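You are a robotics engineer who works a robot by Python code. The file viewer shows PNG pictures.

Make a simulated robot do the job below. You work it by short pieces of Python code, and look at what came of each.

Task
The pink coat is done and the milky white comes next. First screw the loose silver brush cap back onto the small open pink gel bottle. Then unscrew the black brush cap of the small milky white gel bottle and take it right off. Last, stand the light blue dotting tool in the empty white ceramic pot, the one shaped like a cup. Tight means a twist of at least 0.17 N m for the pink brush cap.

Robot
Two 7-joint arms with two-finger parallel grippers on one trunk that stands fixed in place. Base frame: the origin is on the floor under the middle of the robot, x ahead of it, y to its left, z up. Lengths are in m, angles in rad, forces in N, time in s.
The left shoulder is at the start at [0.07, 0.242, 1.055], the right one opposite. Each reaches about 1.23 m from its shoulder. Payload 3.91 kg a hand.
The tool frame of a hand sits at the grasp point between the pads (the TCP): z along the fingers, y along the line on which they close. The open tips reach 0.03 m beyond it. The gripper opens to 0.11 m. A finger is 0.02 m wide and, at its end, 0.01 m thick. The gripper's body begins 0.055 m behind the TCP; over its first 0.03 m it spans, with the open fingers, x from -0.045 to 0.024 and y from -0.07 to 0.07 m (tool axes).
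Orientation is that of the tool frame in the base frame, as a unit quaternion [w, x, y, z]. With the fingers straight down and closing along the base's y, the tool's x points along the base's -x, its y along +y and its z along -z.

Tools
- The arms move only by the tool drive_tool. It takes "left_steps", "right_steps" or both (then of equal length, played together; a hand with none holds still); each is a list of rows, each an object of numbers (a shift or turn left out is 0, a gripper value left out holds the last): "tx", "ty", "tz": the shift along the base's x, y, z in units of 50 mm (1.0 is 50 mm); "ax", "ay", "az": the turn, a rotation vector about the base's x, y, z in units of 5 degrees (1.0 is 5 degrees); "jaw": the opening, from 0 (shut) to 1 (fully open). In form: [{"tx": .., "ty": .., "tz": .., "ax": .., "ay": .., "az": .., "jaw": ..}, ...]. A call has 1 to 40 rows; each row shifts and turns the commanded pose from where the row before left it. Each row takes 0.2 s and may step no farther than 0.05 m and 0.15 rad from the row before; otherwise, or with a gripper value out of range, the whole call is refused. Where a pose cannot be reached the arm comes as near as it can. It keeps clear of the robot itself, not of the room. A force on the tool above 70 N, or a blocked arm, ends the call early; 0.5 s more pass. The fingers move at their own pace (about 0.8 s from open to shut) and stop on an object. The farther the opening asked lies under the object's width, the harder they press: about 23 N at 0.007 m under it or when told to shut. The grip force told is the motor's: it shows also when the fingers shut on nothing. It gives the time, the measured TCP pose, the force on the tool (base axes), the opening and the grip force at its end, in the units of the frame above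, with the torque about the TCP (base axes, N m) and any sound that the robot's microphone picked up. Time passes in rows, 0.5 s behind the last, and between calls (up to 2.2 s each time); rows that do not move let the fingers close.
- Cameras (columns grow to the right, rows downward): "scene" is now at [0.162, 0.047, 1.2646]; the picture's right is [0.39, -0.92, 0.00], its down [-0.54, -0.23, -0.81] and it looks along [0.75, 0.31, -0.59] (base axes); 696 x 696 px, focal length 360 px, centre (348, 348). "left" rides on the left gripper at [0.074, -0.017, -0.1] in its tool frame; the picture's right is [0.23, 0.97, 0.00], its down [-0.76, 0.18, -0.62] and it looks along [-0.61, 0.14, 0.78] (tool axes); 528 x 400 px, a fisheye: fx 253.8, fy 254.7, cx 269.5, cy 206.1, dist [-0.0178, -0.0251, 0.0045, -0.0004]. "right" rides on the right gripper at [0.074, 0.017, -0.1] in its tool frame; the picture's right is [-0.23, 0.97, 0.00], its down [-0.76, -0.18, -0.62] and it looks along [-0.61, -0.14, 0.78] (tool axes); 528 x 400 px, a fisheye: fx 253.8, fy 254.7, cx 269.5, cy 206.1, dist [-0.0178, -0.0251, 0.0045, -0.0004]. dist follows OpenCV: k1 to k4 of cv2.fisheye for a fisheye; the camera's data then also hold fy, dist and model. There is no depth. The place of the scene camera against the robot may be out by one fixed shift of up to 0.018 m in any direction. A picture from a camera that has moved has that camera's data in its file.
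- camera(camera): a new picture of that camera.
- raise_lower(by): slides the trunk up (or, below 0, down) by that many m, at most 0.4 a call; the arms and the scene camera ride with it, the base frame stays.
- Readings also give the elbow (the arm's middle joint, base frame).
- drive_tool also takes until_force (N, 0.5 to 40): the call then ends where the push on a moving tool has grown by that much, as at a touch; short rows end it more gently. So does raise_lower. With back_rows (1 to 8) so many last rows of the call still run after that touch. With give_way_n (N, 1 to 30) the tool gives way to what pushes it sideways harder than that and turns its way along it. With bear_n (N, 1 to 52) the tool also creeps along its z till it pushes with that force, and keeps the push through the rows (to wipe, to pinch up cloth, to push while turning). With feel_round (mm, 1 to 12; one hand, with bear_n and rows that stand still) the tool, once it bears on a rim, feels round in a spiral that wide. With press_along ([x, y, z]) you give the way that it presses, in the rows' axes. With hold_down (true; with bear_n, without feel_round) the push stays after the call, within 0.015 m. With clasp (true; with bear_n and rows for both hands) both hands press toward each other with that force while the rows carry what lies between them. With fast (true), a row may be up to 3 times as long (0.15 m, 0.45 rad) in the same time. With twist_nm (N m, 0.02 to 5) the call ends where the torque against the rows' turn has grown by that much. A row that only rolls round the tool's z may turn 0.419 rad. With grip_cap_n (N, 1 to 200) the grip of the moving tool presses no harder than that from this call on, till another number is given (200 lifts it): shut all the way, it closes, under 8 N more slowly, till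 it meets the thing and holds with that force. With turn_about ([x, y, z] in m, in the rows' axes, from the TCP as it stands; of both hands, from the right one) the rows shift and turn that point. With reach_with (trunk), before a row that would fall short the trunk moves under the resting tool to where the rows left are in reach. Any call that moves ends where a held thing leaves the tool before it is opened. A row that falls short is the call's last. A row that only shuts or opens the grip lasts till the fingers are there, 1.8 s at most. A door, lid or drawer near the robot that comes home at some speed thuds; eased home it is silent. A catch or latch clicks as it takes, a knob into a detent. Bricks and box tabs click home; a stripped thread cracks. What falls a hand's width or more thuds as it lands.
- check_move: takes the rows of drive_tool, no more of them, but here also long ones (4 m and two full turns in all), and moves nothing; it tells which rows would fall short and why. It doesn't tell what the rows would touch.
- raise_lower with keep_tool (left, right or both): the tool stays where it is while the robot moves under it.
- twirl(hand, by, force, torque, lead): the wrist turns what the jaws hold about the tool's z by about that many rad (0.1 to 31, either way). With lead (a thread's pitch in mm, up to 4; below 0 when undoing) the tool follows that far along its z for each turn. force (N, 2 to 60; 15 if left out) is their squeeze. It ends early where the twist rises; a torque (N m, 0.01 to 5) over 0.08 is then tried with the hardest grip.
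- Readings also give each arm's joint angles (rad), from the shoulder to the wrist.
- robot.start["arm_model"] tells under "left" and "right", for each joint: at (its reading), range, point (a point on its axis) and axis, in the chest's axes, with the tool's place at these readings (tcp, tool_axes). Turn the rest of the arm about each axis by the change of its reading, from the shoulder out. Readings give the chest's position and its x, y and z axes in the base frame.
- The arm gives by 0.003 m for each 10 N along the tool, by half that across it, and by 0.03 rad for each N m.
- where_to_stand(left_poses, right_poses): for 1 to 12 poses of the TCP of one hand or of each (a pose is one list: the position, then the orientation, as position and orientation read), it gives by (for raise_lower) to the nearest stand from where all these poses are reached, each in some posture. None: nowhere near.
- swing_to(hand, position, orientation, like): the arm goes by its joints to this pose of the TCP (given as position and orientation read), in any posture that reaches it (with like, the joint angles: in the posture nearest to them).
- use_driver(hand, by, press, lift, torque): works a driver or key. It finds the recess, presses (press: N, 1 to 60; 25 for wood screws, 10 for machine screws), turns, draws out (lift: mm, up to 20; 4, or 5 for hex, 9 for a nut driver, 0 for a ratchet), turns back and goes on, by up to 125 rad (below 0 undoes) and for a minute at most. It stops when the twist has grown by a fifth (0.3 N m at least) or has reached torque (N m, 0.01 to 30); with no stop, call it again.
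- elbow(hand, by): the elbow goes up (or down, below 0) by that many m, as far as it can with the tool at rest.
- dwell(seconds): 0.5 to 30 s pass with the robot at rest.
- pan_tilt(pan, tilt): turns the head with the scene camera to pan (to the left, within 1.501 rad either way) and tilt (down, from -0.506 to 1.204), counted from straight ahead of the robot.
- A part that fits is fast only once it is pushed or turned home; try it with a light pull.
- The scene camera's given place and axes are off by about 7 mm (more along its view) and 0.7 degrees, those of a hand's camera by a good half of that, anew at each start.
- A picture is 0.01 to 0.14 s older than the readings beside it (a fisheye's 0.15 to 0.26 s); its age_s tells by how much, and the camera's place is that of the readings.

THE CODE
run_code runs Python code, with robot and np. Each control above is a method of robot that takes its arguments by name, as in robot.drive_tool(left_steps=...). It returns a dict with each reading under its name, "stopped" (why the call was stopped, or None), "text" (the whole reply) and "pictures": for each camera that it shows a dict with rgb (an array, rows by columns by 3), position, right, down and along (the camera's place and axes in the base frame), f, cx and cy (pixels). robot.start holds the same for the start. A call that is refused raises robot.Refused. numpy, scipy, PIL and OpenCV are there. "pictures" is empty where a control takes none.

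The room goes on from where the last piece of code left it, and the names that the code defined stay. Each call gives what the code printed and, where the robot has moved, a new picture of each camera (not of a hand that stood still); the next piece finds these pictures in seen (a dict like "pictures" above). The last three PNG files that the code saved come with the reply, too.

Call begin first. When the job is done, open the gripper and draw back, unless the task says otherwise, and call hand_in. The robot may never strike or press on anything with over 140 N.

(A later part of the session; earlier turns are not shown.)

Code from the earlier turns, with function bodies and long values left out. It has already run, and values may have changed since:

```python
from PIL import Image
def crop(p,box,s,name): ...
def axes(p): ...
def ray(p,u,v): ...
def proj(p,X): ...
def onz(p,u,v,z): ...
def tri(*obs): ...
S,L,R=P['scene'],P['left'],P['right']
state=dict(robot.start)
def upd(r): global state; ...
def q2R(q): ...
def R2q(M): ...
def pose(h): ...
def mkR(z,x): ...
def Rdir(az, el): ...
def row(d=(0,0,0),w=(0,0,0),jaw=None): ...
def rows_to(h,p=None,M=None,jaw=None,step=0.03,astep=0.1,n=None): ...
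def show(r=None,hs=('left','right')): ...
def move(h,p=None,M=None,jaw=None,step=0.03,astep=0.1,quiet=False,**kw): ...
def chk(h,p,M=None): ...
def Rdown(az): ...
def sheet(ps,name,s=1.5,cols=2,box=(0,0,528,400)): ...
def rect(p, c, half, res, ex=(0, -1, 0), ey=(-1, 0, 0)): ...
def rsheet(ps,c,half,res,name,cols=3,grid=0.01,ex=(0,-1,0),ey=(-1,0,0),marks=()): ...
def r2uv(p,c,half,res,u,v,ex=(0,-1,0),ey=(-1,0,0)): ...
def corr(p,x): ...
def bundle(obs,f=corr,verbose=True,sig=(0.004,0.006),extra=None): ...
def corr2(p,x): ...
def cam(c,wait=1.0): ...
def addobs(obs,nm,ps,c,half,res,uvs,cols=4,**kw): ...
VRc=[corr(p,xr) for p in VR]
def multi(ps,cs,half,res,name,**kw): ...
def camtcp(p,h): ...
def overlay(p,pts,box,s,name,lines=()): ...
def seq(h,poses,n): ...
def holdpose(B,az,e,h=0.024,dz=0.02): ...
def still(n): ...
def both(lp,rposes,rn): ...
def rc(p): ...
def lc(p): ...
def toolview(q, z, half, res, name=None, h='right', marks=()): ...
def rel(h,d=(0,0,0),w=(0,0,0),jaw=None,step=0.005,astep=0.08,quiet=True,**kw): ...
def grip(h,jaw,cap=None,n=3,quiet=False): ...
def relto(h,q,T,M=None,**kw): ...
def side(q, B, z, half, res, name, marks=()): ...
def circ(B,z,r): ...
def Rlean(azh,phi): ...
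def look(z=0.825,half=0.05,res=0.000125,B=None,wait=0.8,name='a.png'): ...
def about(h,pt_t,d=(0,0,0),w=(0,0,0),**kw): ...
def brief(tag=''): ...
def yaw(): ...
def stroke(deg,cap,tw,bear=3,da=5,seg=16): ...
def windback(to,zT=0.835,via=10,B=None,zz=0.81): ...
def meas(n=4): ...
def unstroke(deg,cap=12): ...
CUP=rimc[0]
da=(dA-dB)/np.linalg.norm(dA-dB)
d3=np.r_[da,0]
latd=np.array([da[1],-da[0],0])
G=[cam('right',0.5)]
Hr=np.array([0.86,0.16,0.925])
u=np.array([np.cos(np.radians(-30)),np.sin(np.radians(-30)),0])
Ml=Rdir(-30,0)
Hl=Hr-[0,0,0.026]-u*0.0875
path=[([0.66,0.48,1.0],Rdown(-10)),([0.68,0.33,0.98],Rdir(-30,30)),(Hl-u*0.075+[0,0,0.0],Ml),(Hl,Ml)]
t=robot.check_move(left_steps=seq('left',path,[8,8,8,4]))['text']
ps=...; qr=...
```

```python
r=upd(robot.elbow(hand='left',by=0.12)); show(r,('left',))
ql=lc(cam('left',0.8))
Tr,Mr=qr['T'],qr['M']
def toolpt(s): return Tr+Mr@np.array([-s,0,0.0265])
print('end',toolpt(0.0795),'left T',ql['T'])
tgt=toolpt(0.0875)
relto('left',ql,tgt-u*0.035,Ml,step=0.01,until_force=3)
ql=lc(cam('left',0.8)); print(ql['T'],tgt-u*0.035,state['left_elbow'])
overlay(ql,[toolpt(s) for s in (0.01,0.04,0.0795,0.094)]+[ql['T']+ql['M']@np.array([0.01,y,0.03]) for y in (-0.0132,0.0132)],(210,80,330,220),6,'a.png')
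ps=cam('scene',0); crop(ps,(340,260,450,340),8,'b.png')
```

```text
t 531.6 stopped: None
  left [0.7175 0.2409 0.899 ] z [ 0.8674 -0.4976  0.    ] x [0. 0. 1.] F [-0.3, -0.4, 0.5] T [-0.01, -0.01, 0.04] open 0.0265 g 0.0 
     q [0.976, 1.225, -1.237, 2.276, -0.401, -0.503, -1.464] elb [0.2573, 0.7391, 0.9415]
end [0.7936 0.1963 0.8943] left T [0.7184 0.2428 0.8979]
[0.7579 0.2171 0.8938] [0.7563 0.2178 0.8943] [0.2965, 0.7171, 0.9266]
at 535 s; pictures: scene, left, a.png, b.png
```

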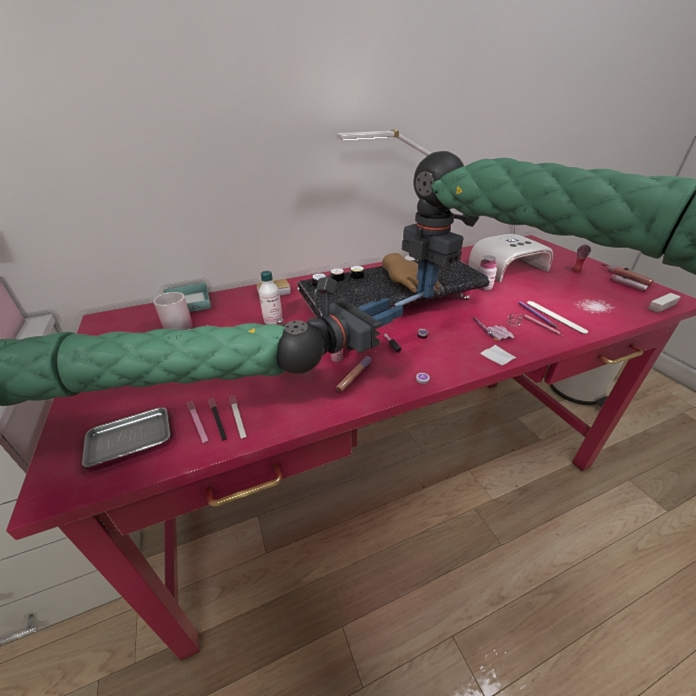

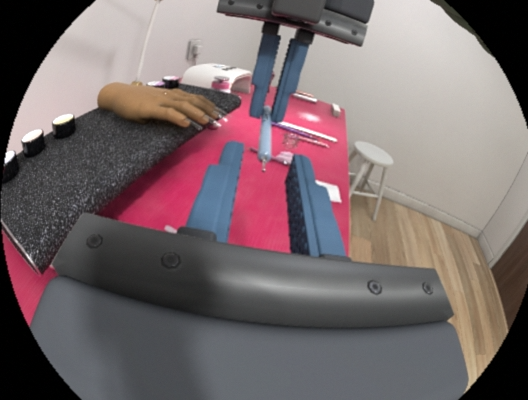

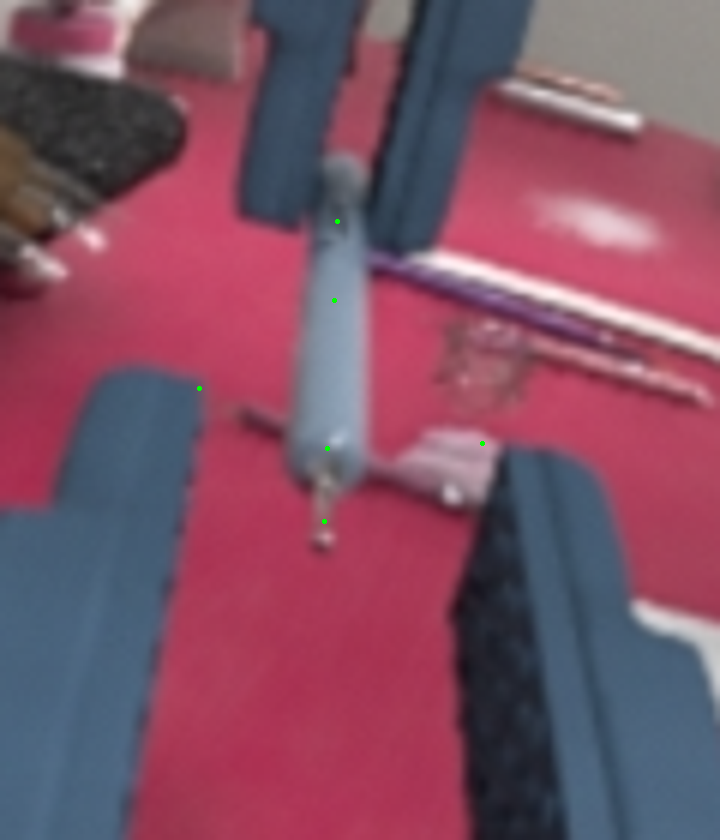

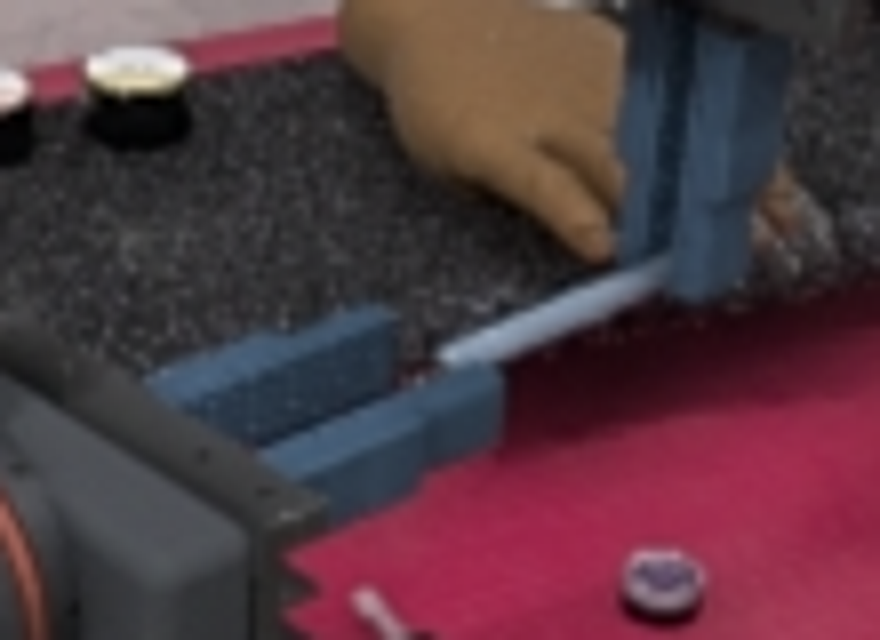

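```python
lft=np.array([-u[1],u[0],0])
relto('left',ql,tgt+lft*0.0013+[0,0,-0.0015],Ml,step=0.005,until_force=3)
ql=lc(cam('left',0.7)); print(ql['T'],tgt)
A=[ql]
grip('left',0.0,cap=12,n=5)
A.append(cam('left',0.5)); show()
sheet(A,'a.png',s=5,cols=2,box=(210,90,330,230))
ps=cam('scene',0); crop(ps,(340,260,450,340),8,'b.png')
```

```text
[0.786  0.201  0.8933] [0.7866 0.2003 0.8943]
left opening 0.0077 grip 17.2 F [-0.8, 1.7, -0.4] T [-0.01, 0.06, 0.05] None
t 540.7 stopped: None
  left [0.7855 0.2006 0.8935] z [ 0.8667 -0.4988  0.0016] x [-0.0038 -0.0034  1.    ] F [-1.0, 2.1, 0.2] T [0.02, 0.04, 0.06] open 0.0077 g 17.4 
     q [1.047, 1.075, -1.272, 2.14, -0.332, -0.508, -1.545] elb [0.3242, 0.7054, 0.9188]
  right [0.8606 0.1573 0.9224] z [ 0.0077 -0.0021 -1.    ] x [ 0.8668 -0.4986  0.0077] F [1.4, -2.3, 0.5] T [-0.04, -0.04, 0.02] open 0.0077 g 9.9 
     q [1.684, 0.147, -1.609, 1.29, -1.473, 1.573, 1.665] elb [0.6082, -0.285, 1.116]
at 541 s; pictures: scene, left, a.png, b.png
```

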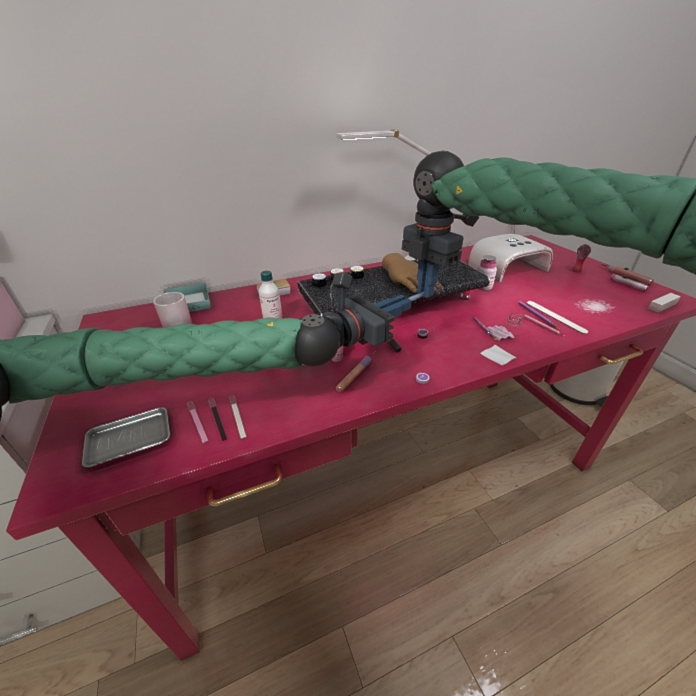

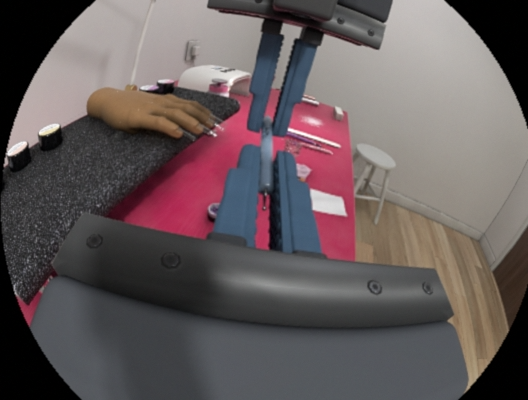

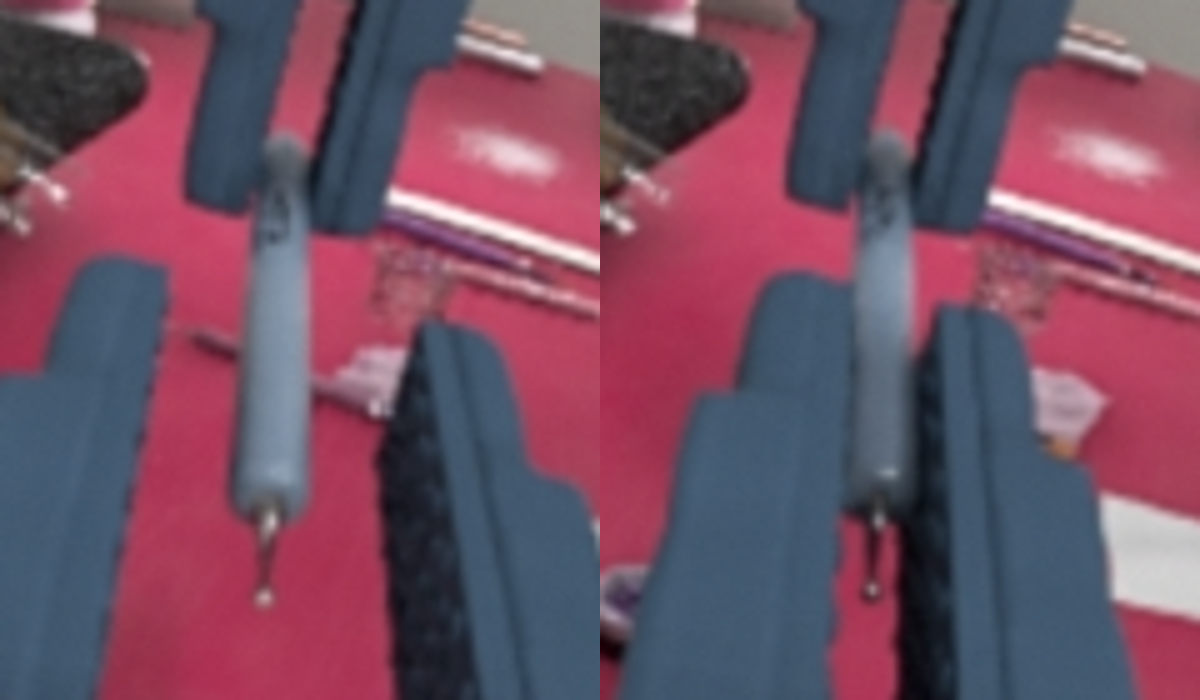

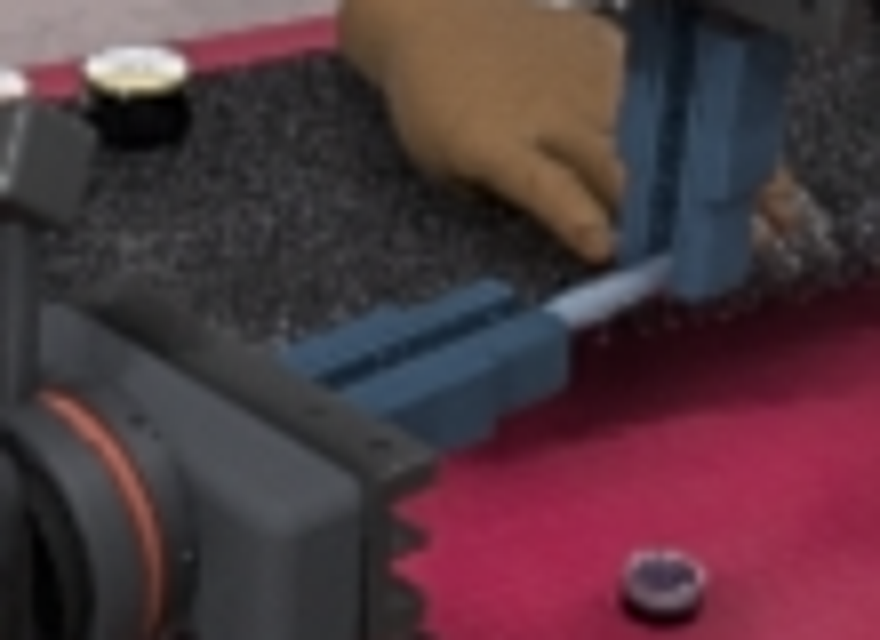

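```python
grip('right',0.3,n=3)
rel('right',(0,0,0.04),step=0.008)
rel('right',(-0.05,-0.15,0.06),step=0.03)
A=[cam('left',0.5)]; print(state['left_opening'])
tip_t=np.array([0.001,0,0.1165])
azp=45; Mc=Rdir(azp,70); hp=np.array([np.cos(np.radians(azp)),np.sin(np.radians(azp)),0])
tipF=np.r_[CUP[:2],0.757]+hp*0.020
Tf=tipF-Mc@tip_t; print(Tf)
Tup=np.r_[CUP[:2],0.86]+hp*0.005-Mc@tip_t
path=[([0.74,0.26,1.0],Rdir(-25,15)),([0.68,0.42,1.06],Rdir(0,60)),([0.68,0.62,1.05],Mc),(Tup,Mc),(Tf,Mc)]
t=robot.check_move(left_steps=seq('left',path,[6,8,8,6,6]))['text']; print(t)
if t=='every row is in reach':
    for p,M in path[:4]: move('left',p,M,step=0.02,astep=0.08,quiet=True); print(state['left_elbow'],state['left_opening'])
    ql=lc(cam('left',0.8)); print(ql['T'],Tup)
    overlay(ql,[ql['T']+ql['M']@tip_t],(180,20,360,220),5,'a.png',lines=[circ(CUP,0.834,0.033)])
    ps=cam('scene',0); crop(ps,(110,220,240,370),6,'b.png')
```

```text
right opening 0.0324 grip 0.1 F [-0.3, 0.8, -0.3] T [0.01, 0.0, 0.0] None
0.0077
[0.7156 0.7288 0.8661]
every row is in reach
[0.2747, 0.7419, 1.0438] 0.0077
[0.2314, 0.7597, 1.1029] 0.0077
[0.1851, 0.7698, 1.0912] 0.0077
[0.1664, 0.7715, 1.0723] 0.0077
[0.7037 0.7186 0.9684] [0.705  0.7182 0.9691]
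at 556 s; pictures: scene, right, left, a.png, b.png
```

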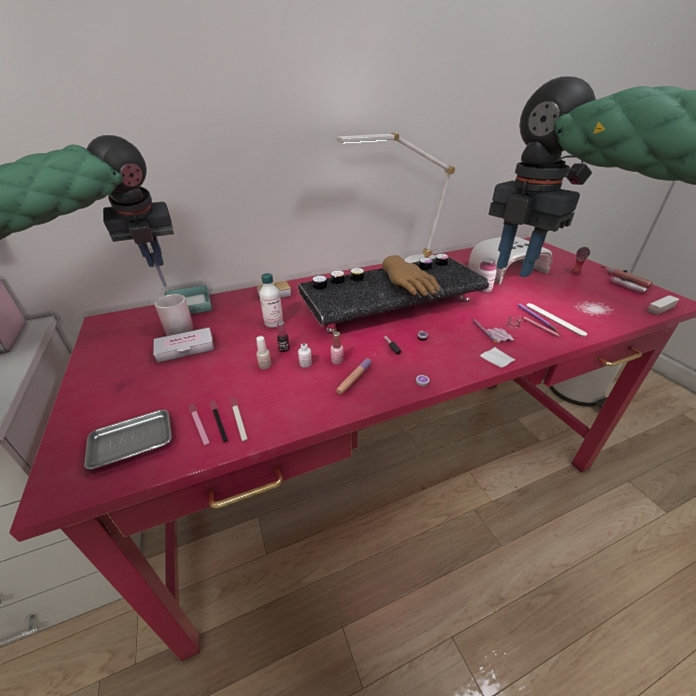

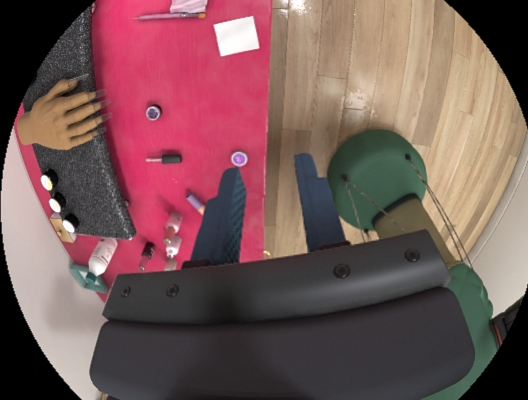

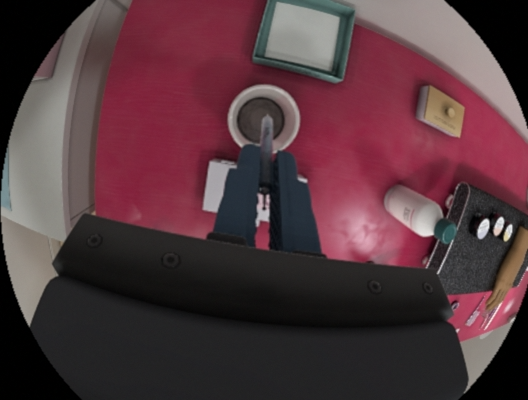

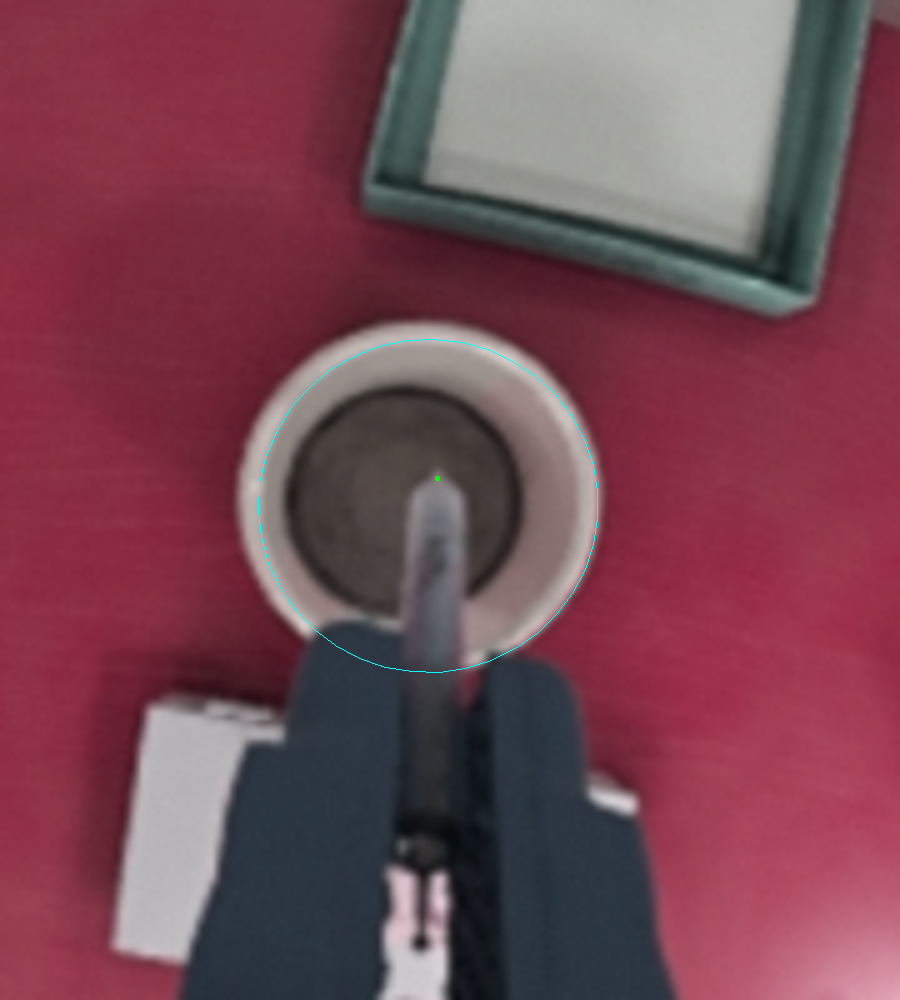

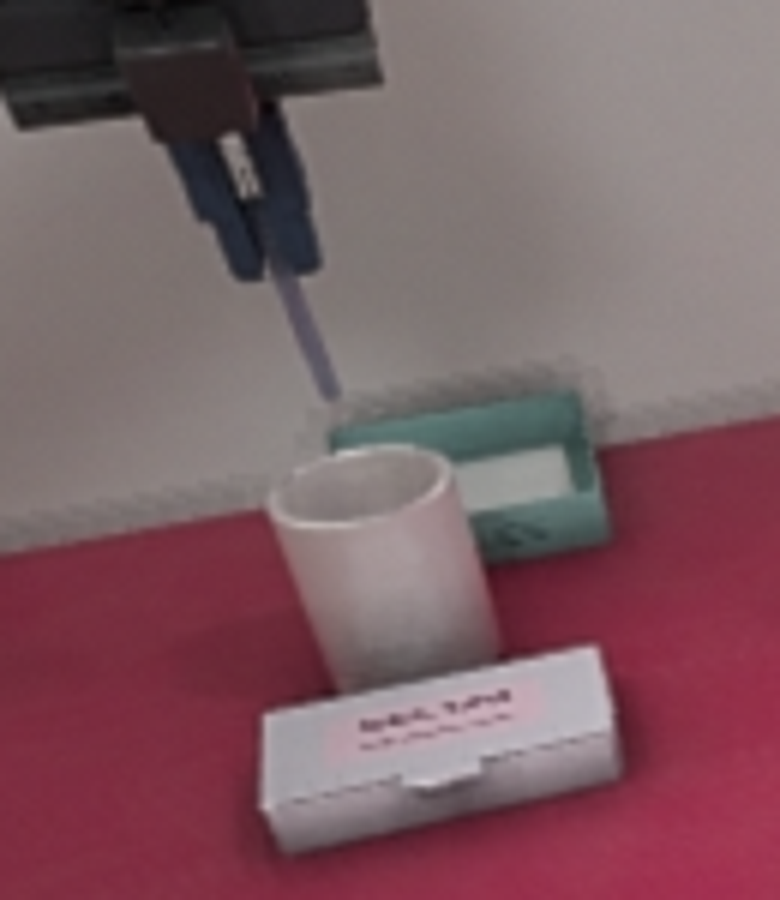

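```python
off=np.array([0.0,0.0025,0])
relto('left',ql,Tf+off+[0,0,0.015],Mc,step=0.005,until_force=2.5)
ql=lc(cam('left',0.6)); print(ql['T']+ql['M']@tip_t)
rel('left',(0,0,-0.022),step=0.001,until_force=2.0,quiet=False)
ql=lc(cam('left',0.6)); print(ql['T']+ql['M']@tip_t)
overlay(ql,[ql['T']+ql['M']@tip_t],(170,60,370,260),4,'a.png',lines=[circ(CUP+off,0.834,0.033)])
ps=cam('scene',0); crop(ps,(110,220,240,370),6,'b.png')
```

```text
[0.7449 0.76   0.7718]
STOP stopped in row 22 (left hand): the force on the tool changed by as much as was asked; the commanded pose now lies on the row's line, as far along as the tool got
t 565.9 stopped: stopped in row 22 (left hand): the force on the tool changed by as much as was asked; the commanded pose now lies on the row's line, as far along as the tool got
  left [0.7189 0.7314 0.8606] z [ 0.2363  0.2429 -0.9408] x [0.6658 0.6648 0.3389] F [-0.7, -0.3, 1.9] T [0.04, -0.01, 0.01] open 0.0077 g 17.1 
     q [1.529, 1.449, -1.555, 1.712, 1.25, -1.375, -2.056] elb [0.1717, 0.7758, 1.0613]
[0.7442 0.7596 0.7515]
at 566 s; pictures: scene, left, a.png, b.png
```

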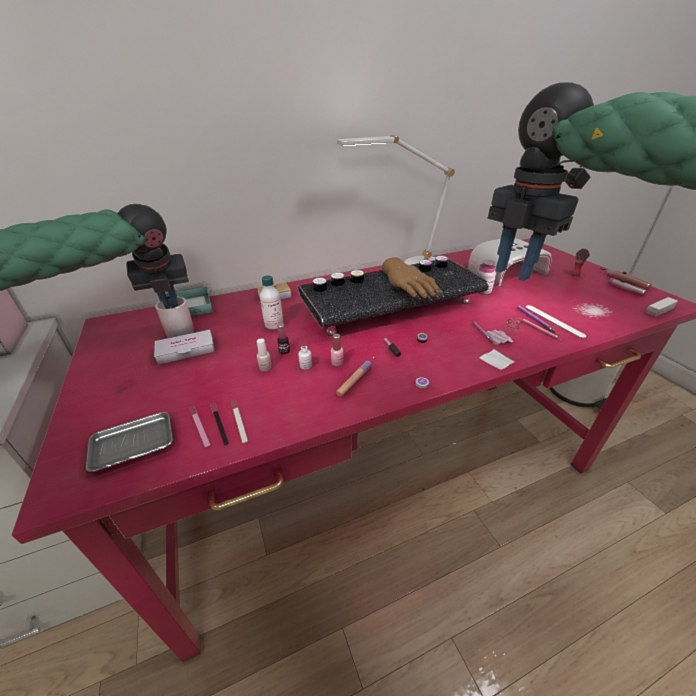

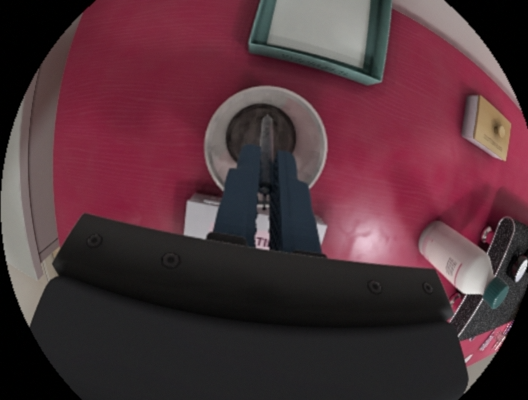

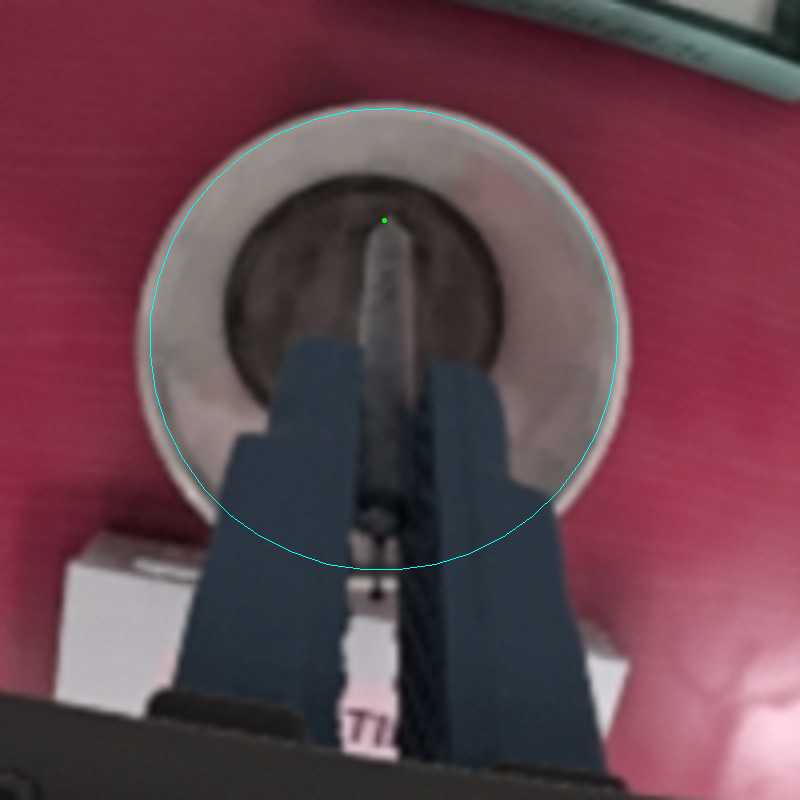

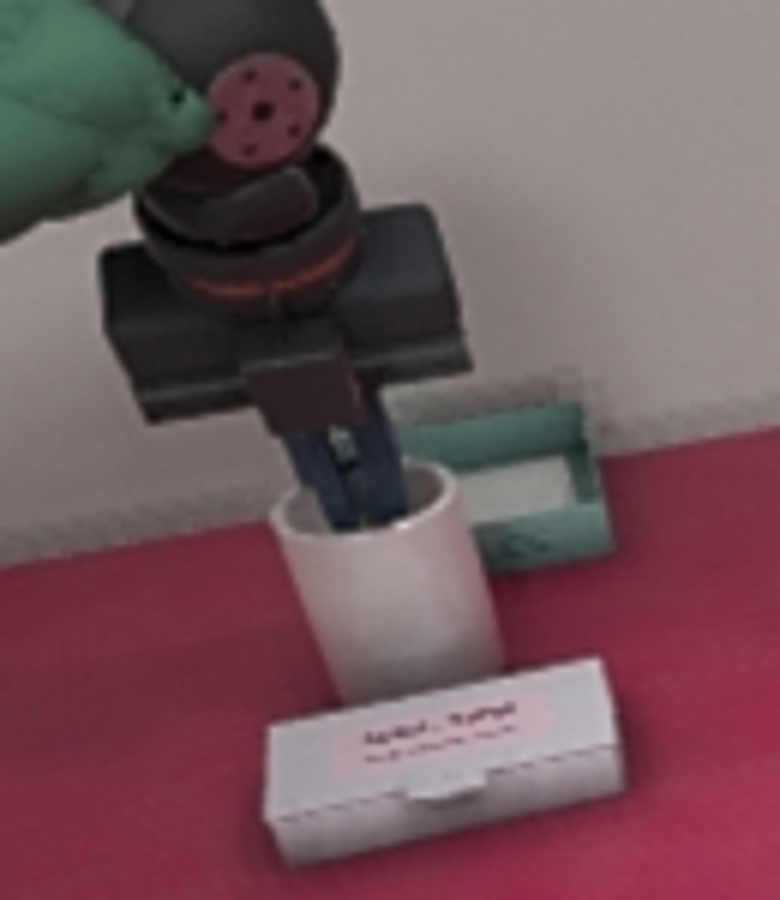

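```python
rel('left',(0,0,0.0007))
grip('left',0.15,n=4)
A=[cam('left',1.5)]
rel('left',np.array([0,0,0.02])+hp*0.003,step=0.002,until_force=3)
A.append(cam('left',0.5))
grip('left',0.35,n=2)
rel('left',np.array([0,0,0.06]),step=0.008,until_force=3)
A.append(cam('left',1.0))
sheet(A,'a.png',s=2.6,cols=3,box=(170,40,370,260))
ps=cam('scene',0); crop(ps,(110,220,240,370),6,'b.png')
```

```text
left opening 0.0167 grip 0.0 F [-0.4, 0.1, -0.3] T [0.01, 0.0, 0.0] None
left opening 0.0385 grip 0.0 F [0.7, -0.2, 0.4] T [-0.02, -0.01, 0.02] None
at 577 s; pictures: scene, left, a.png, b.png
```

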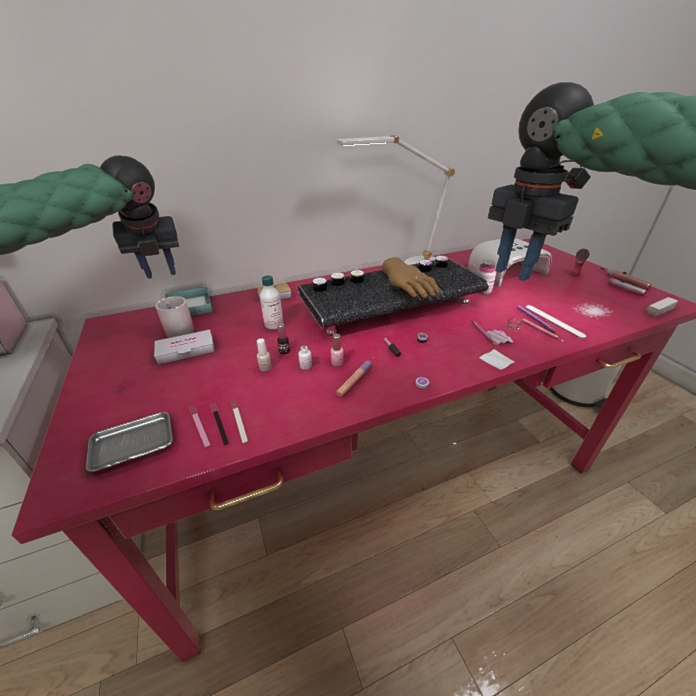

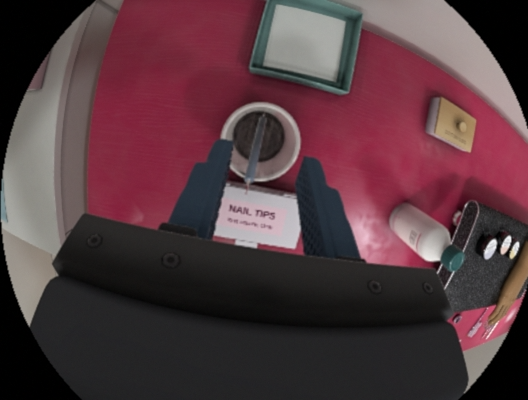

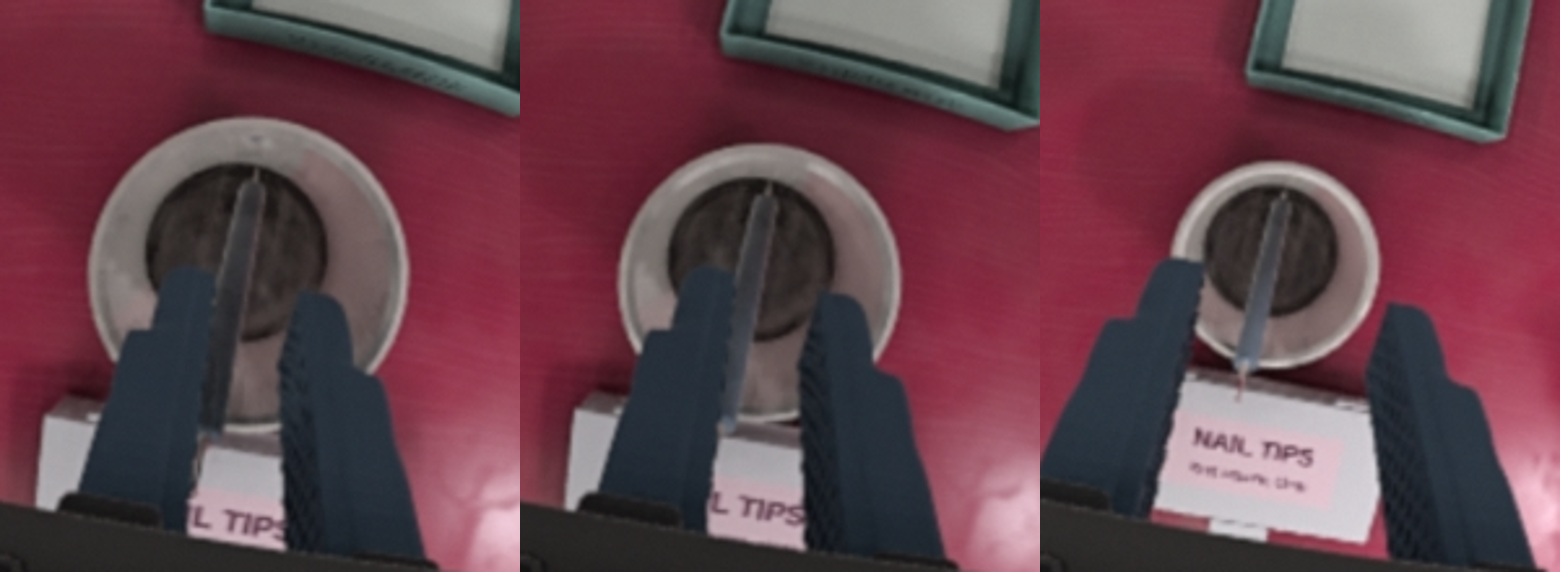

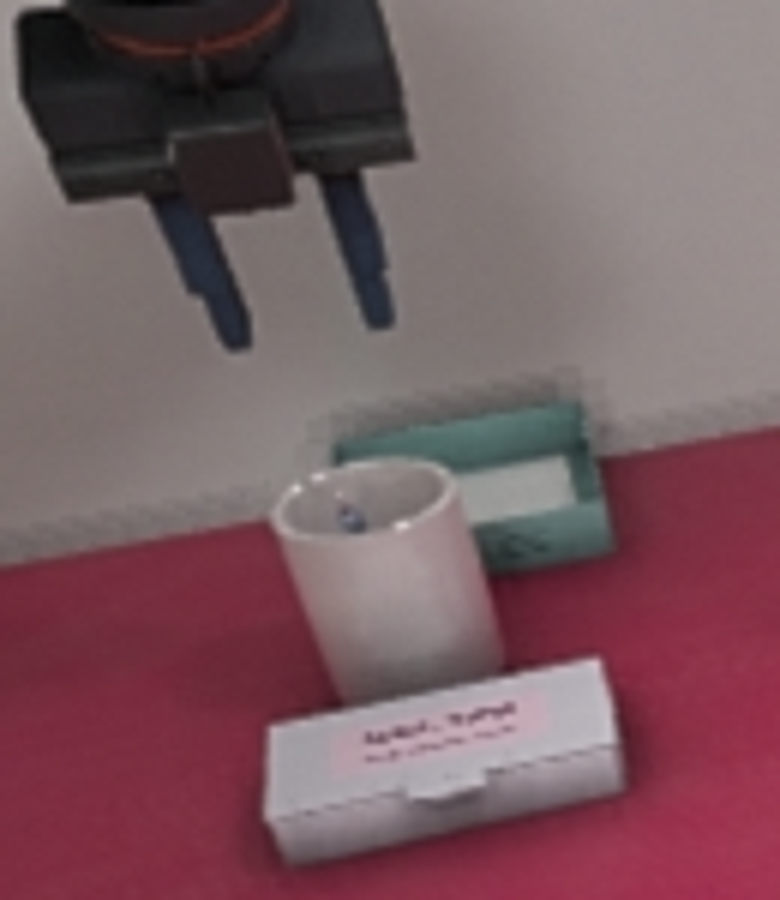

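```python
move('left',[0.62,0.60,1.08],Rdown(45),step=0.025,jaw=1.0,quiet=True)
move('right',[0.90,0.04,0.95],Rdown(60),step=0.025,astep=0.12,jaw=1.0,quiet=True)
move('right',[0.8986,0.0185,0.95],Rdown(180),step=0.025,astep=0.13,quiet=True)
qr=rc(cam('right',0.8))
rsheet([VRc[3],qr],[0.96,0.05,0.755],0.16,0.0004,'a.png',cols=2,grid=0.02)
move('right',[0.62,-0.12,1.10],Rdown(180),step=0.03,quiet=True)
upd(robot.dwell(seconds=3)); ps=cam('scene',0); show()
a=Image.fromarray(S['rgb']).crop((70,250,620,480)).resize((1650,690),Image.BICUBIC); b=Image.fromarray(ps['rgb']).crop((70,250,620,480)).resize((1650,690),Image.BICUBIC)
Image.fromarray(np.vstack([np.array(a),np.array(b)])).save('b.png')
```

```text
t 594.1 stopped: None
  left [0.6201 0.602  1.0807] z [-0.0011 -0.0026 -1.    ] x [ 0.7068  0.7075 -0.0026] F [0.2, 0.2, -1.1] T [0.0, -0.03, 0.02] open 0.1094 g 0.0 
     q [1.754, 1.421, -1.34, 1.852, 1.716, -1.951, -1.894] elb [0.1863, 0.7731, 1.0843]
  right [ 0.6187 -0.1187  1.1002] z [-0.004 -0.002 -1.   ] x [-1.     0.     0.004] F [-0.7, 0.1, 0.5] T [0.0, 0.03, 0.04] open 0.1095 g 0.0 
     q [1.859, 0.759, -1.414, 2.056, -1.218, 1.777, -1.791] elb [0.4689, -0.5886, 1.1779]
at 594 s; pictures: scene, right, left, a.png, b.png
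```

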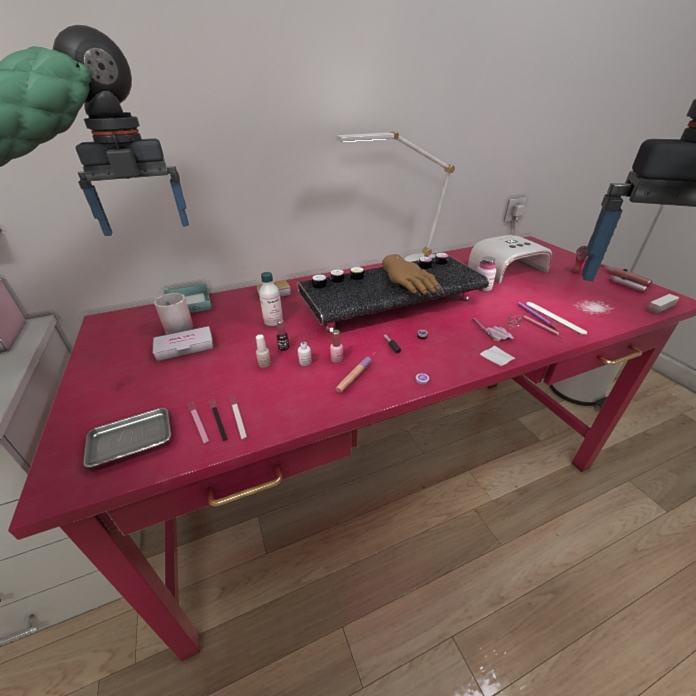

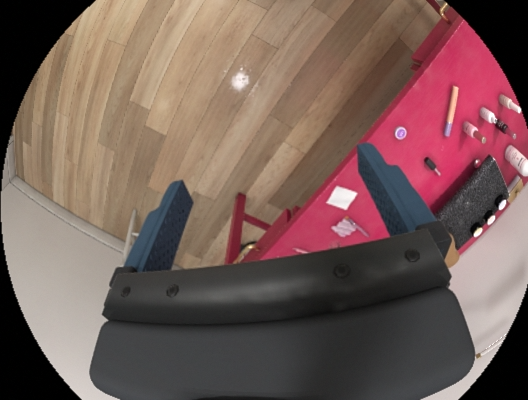

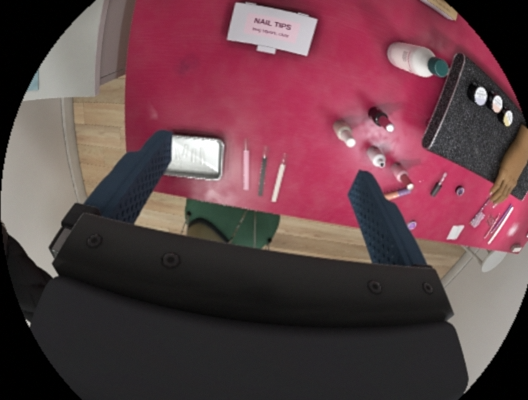

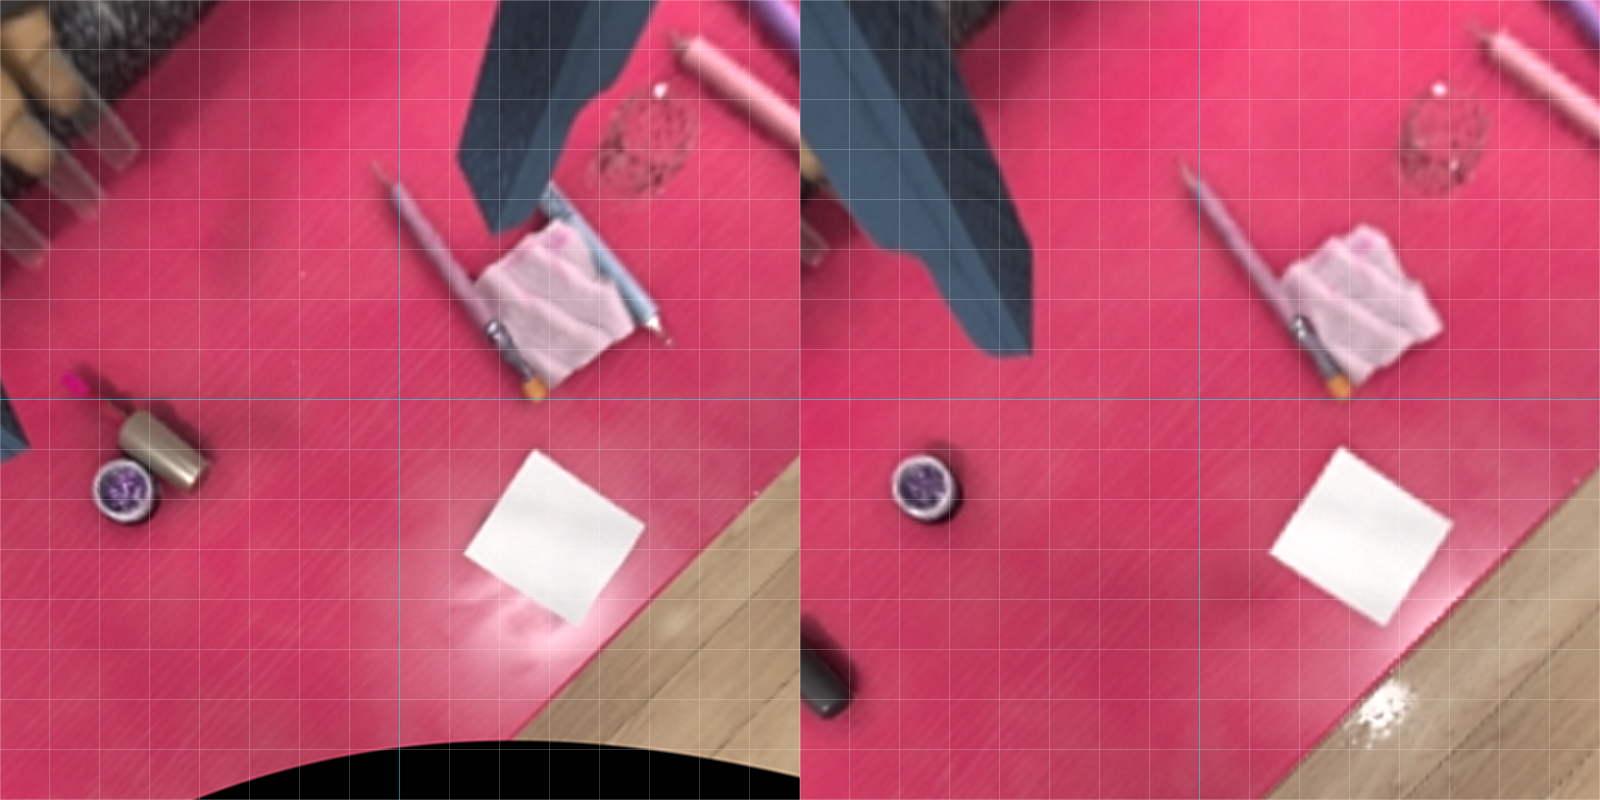

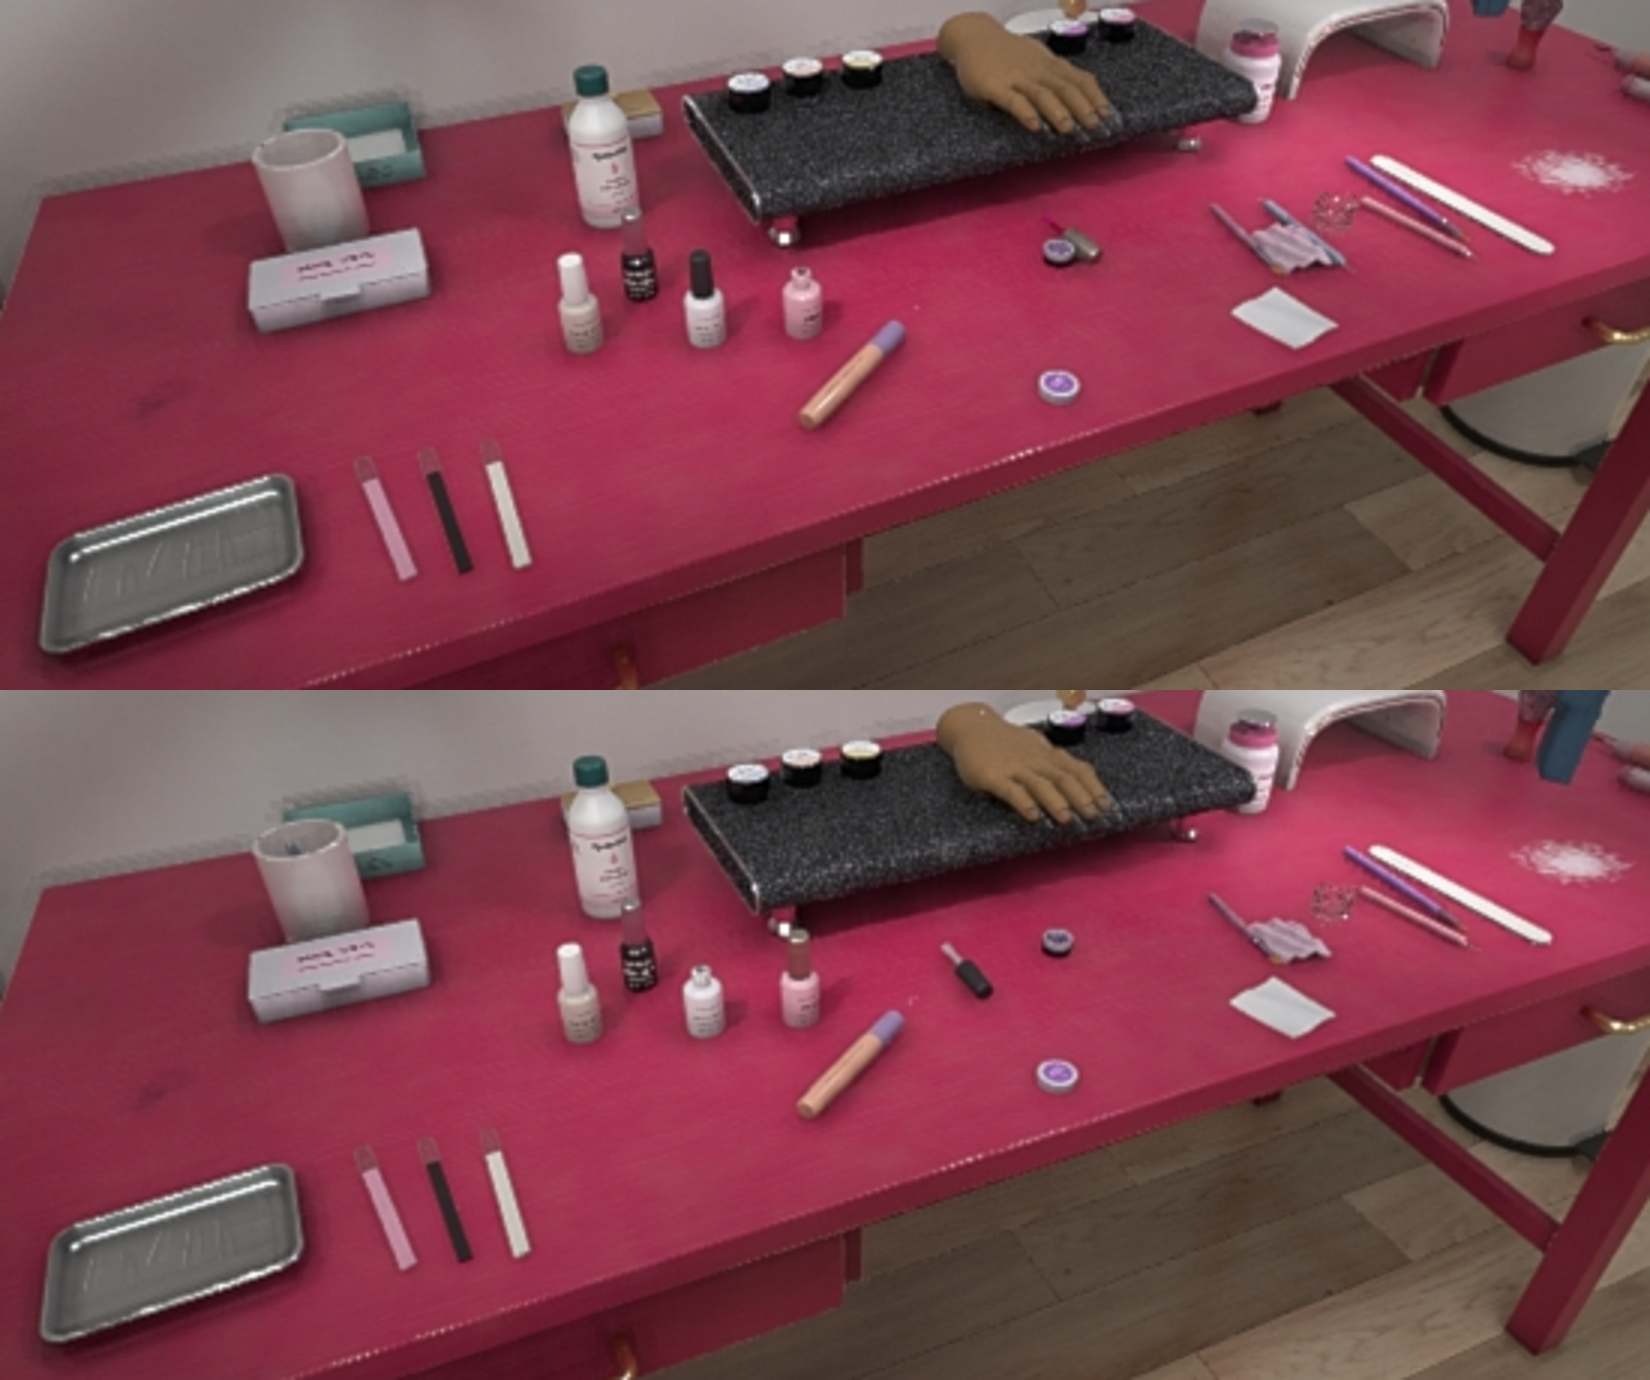

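Request:
hand_in()

```text
Handed in.
```

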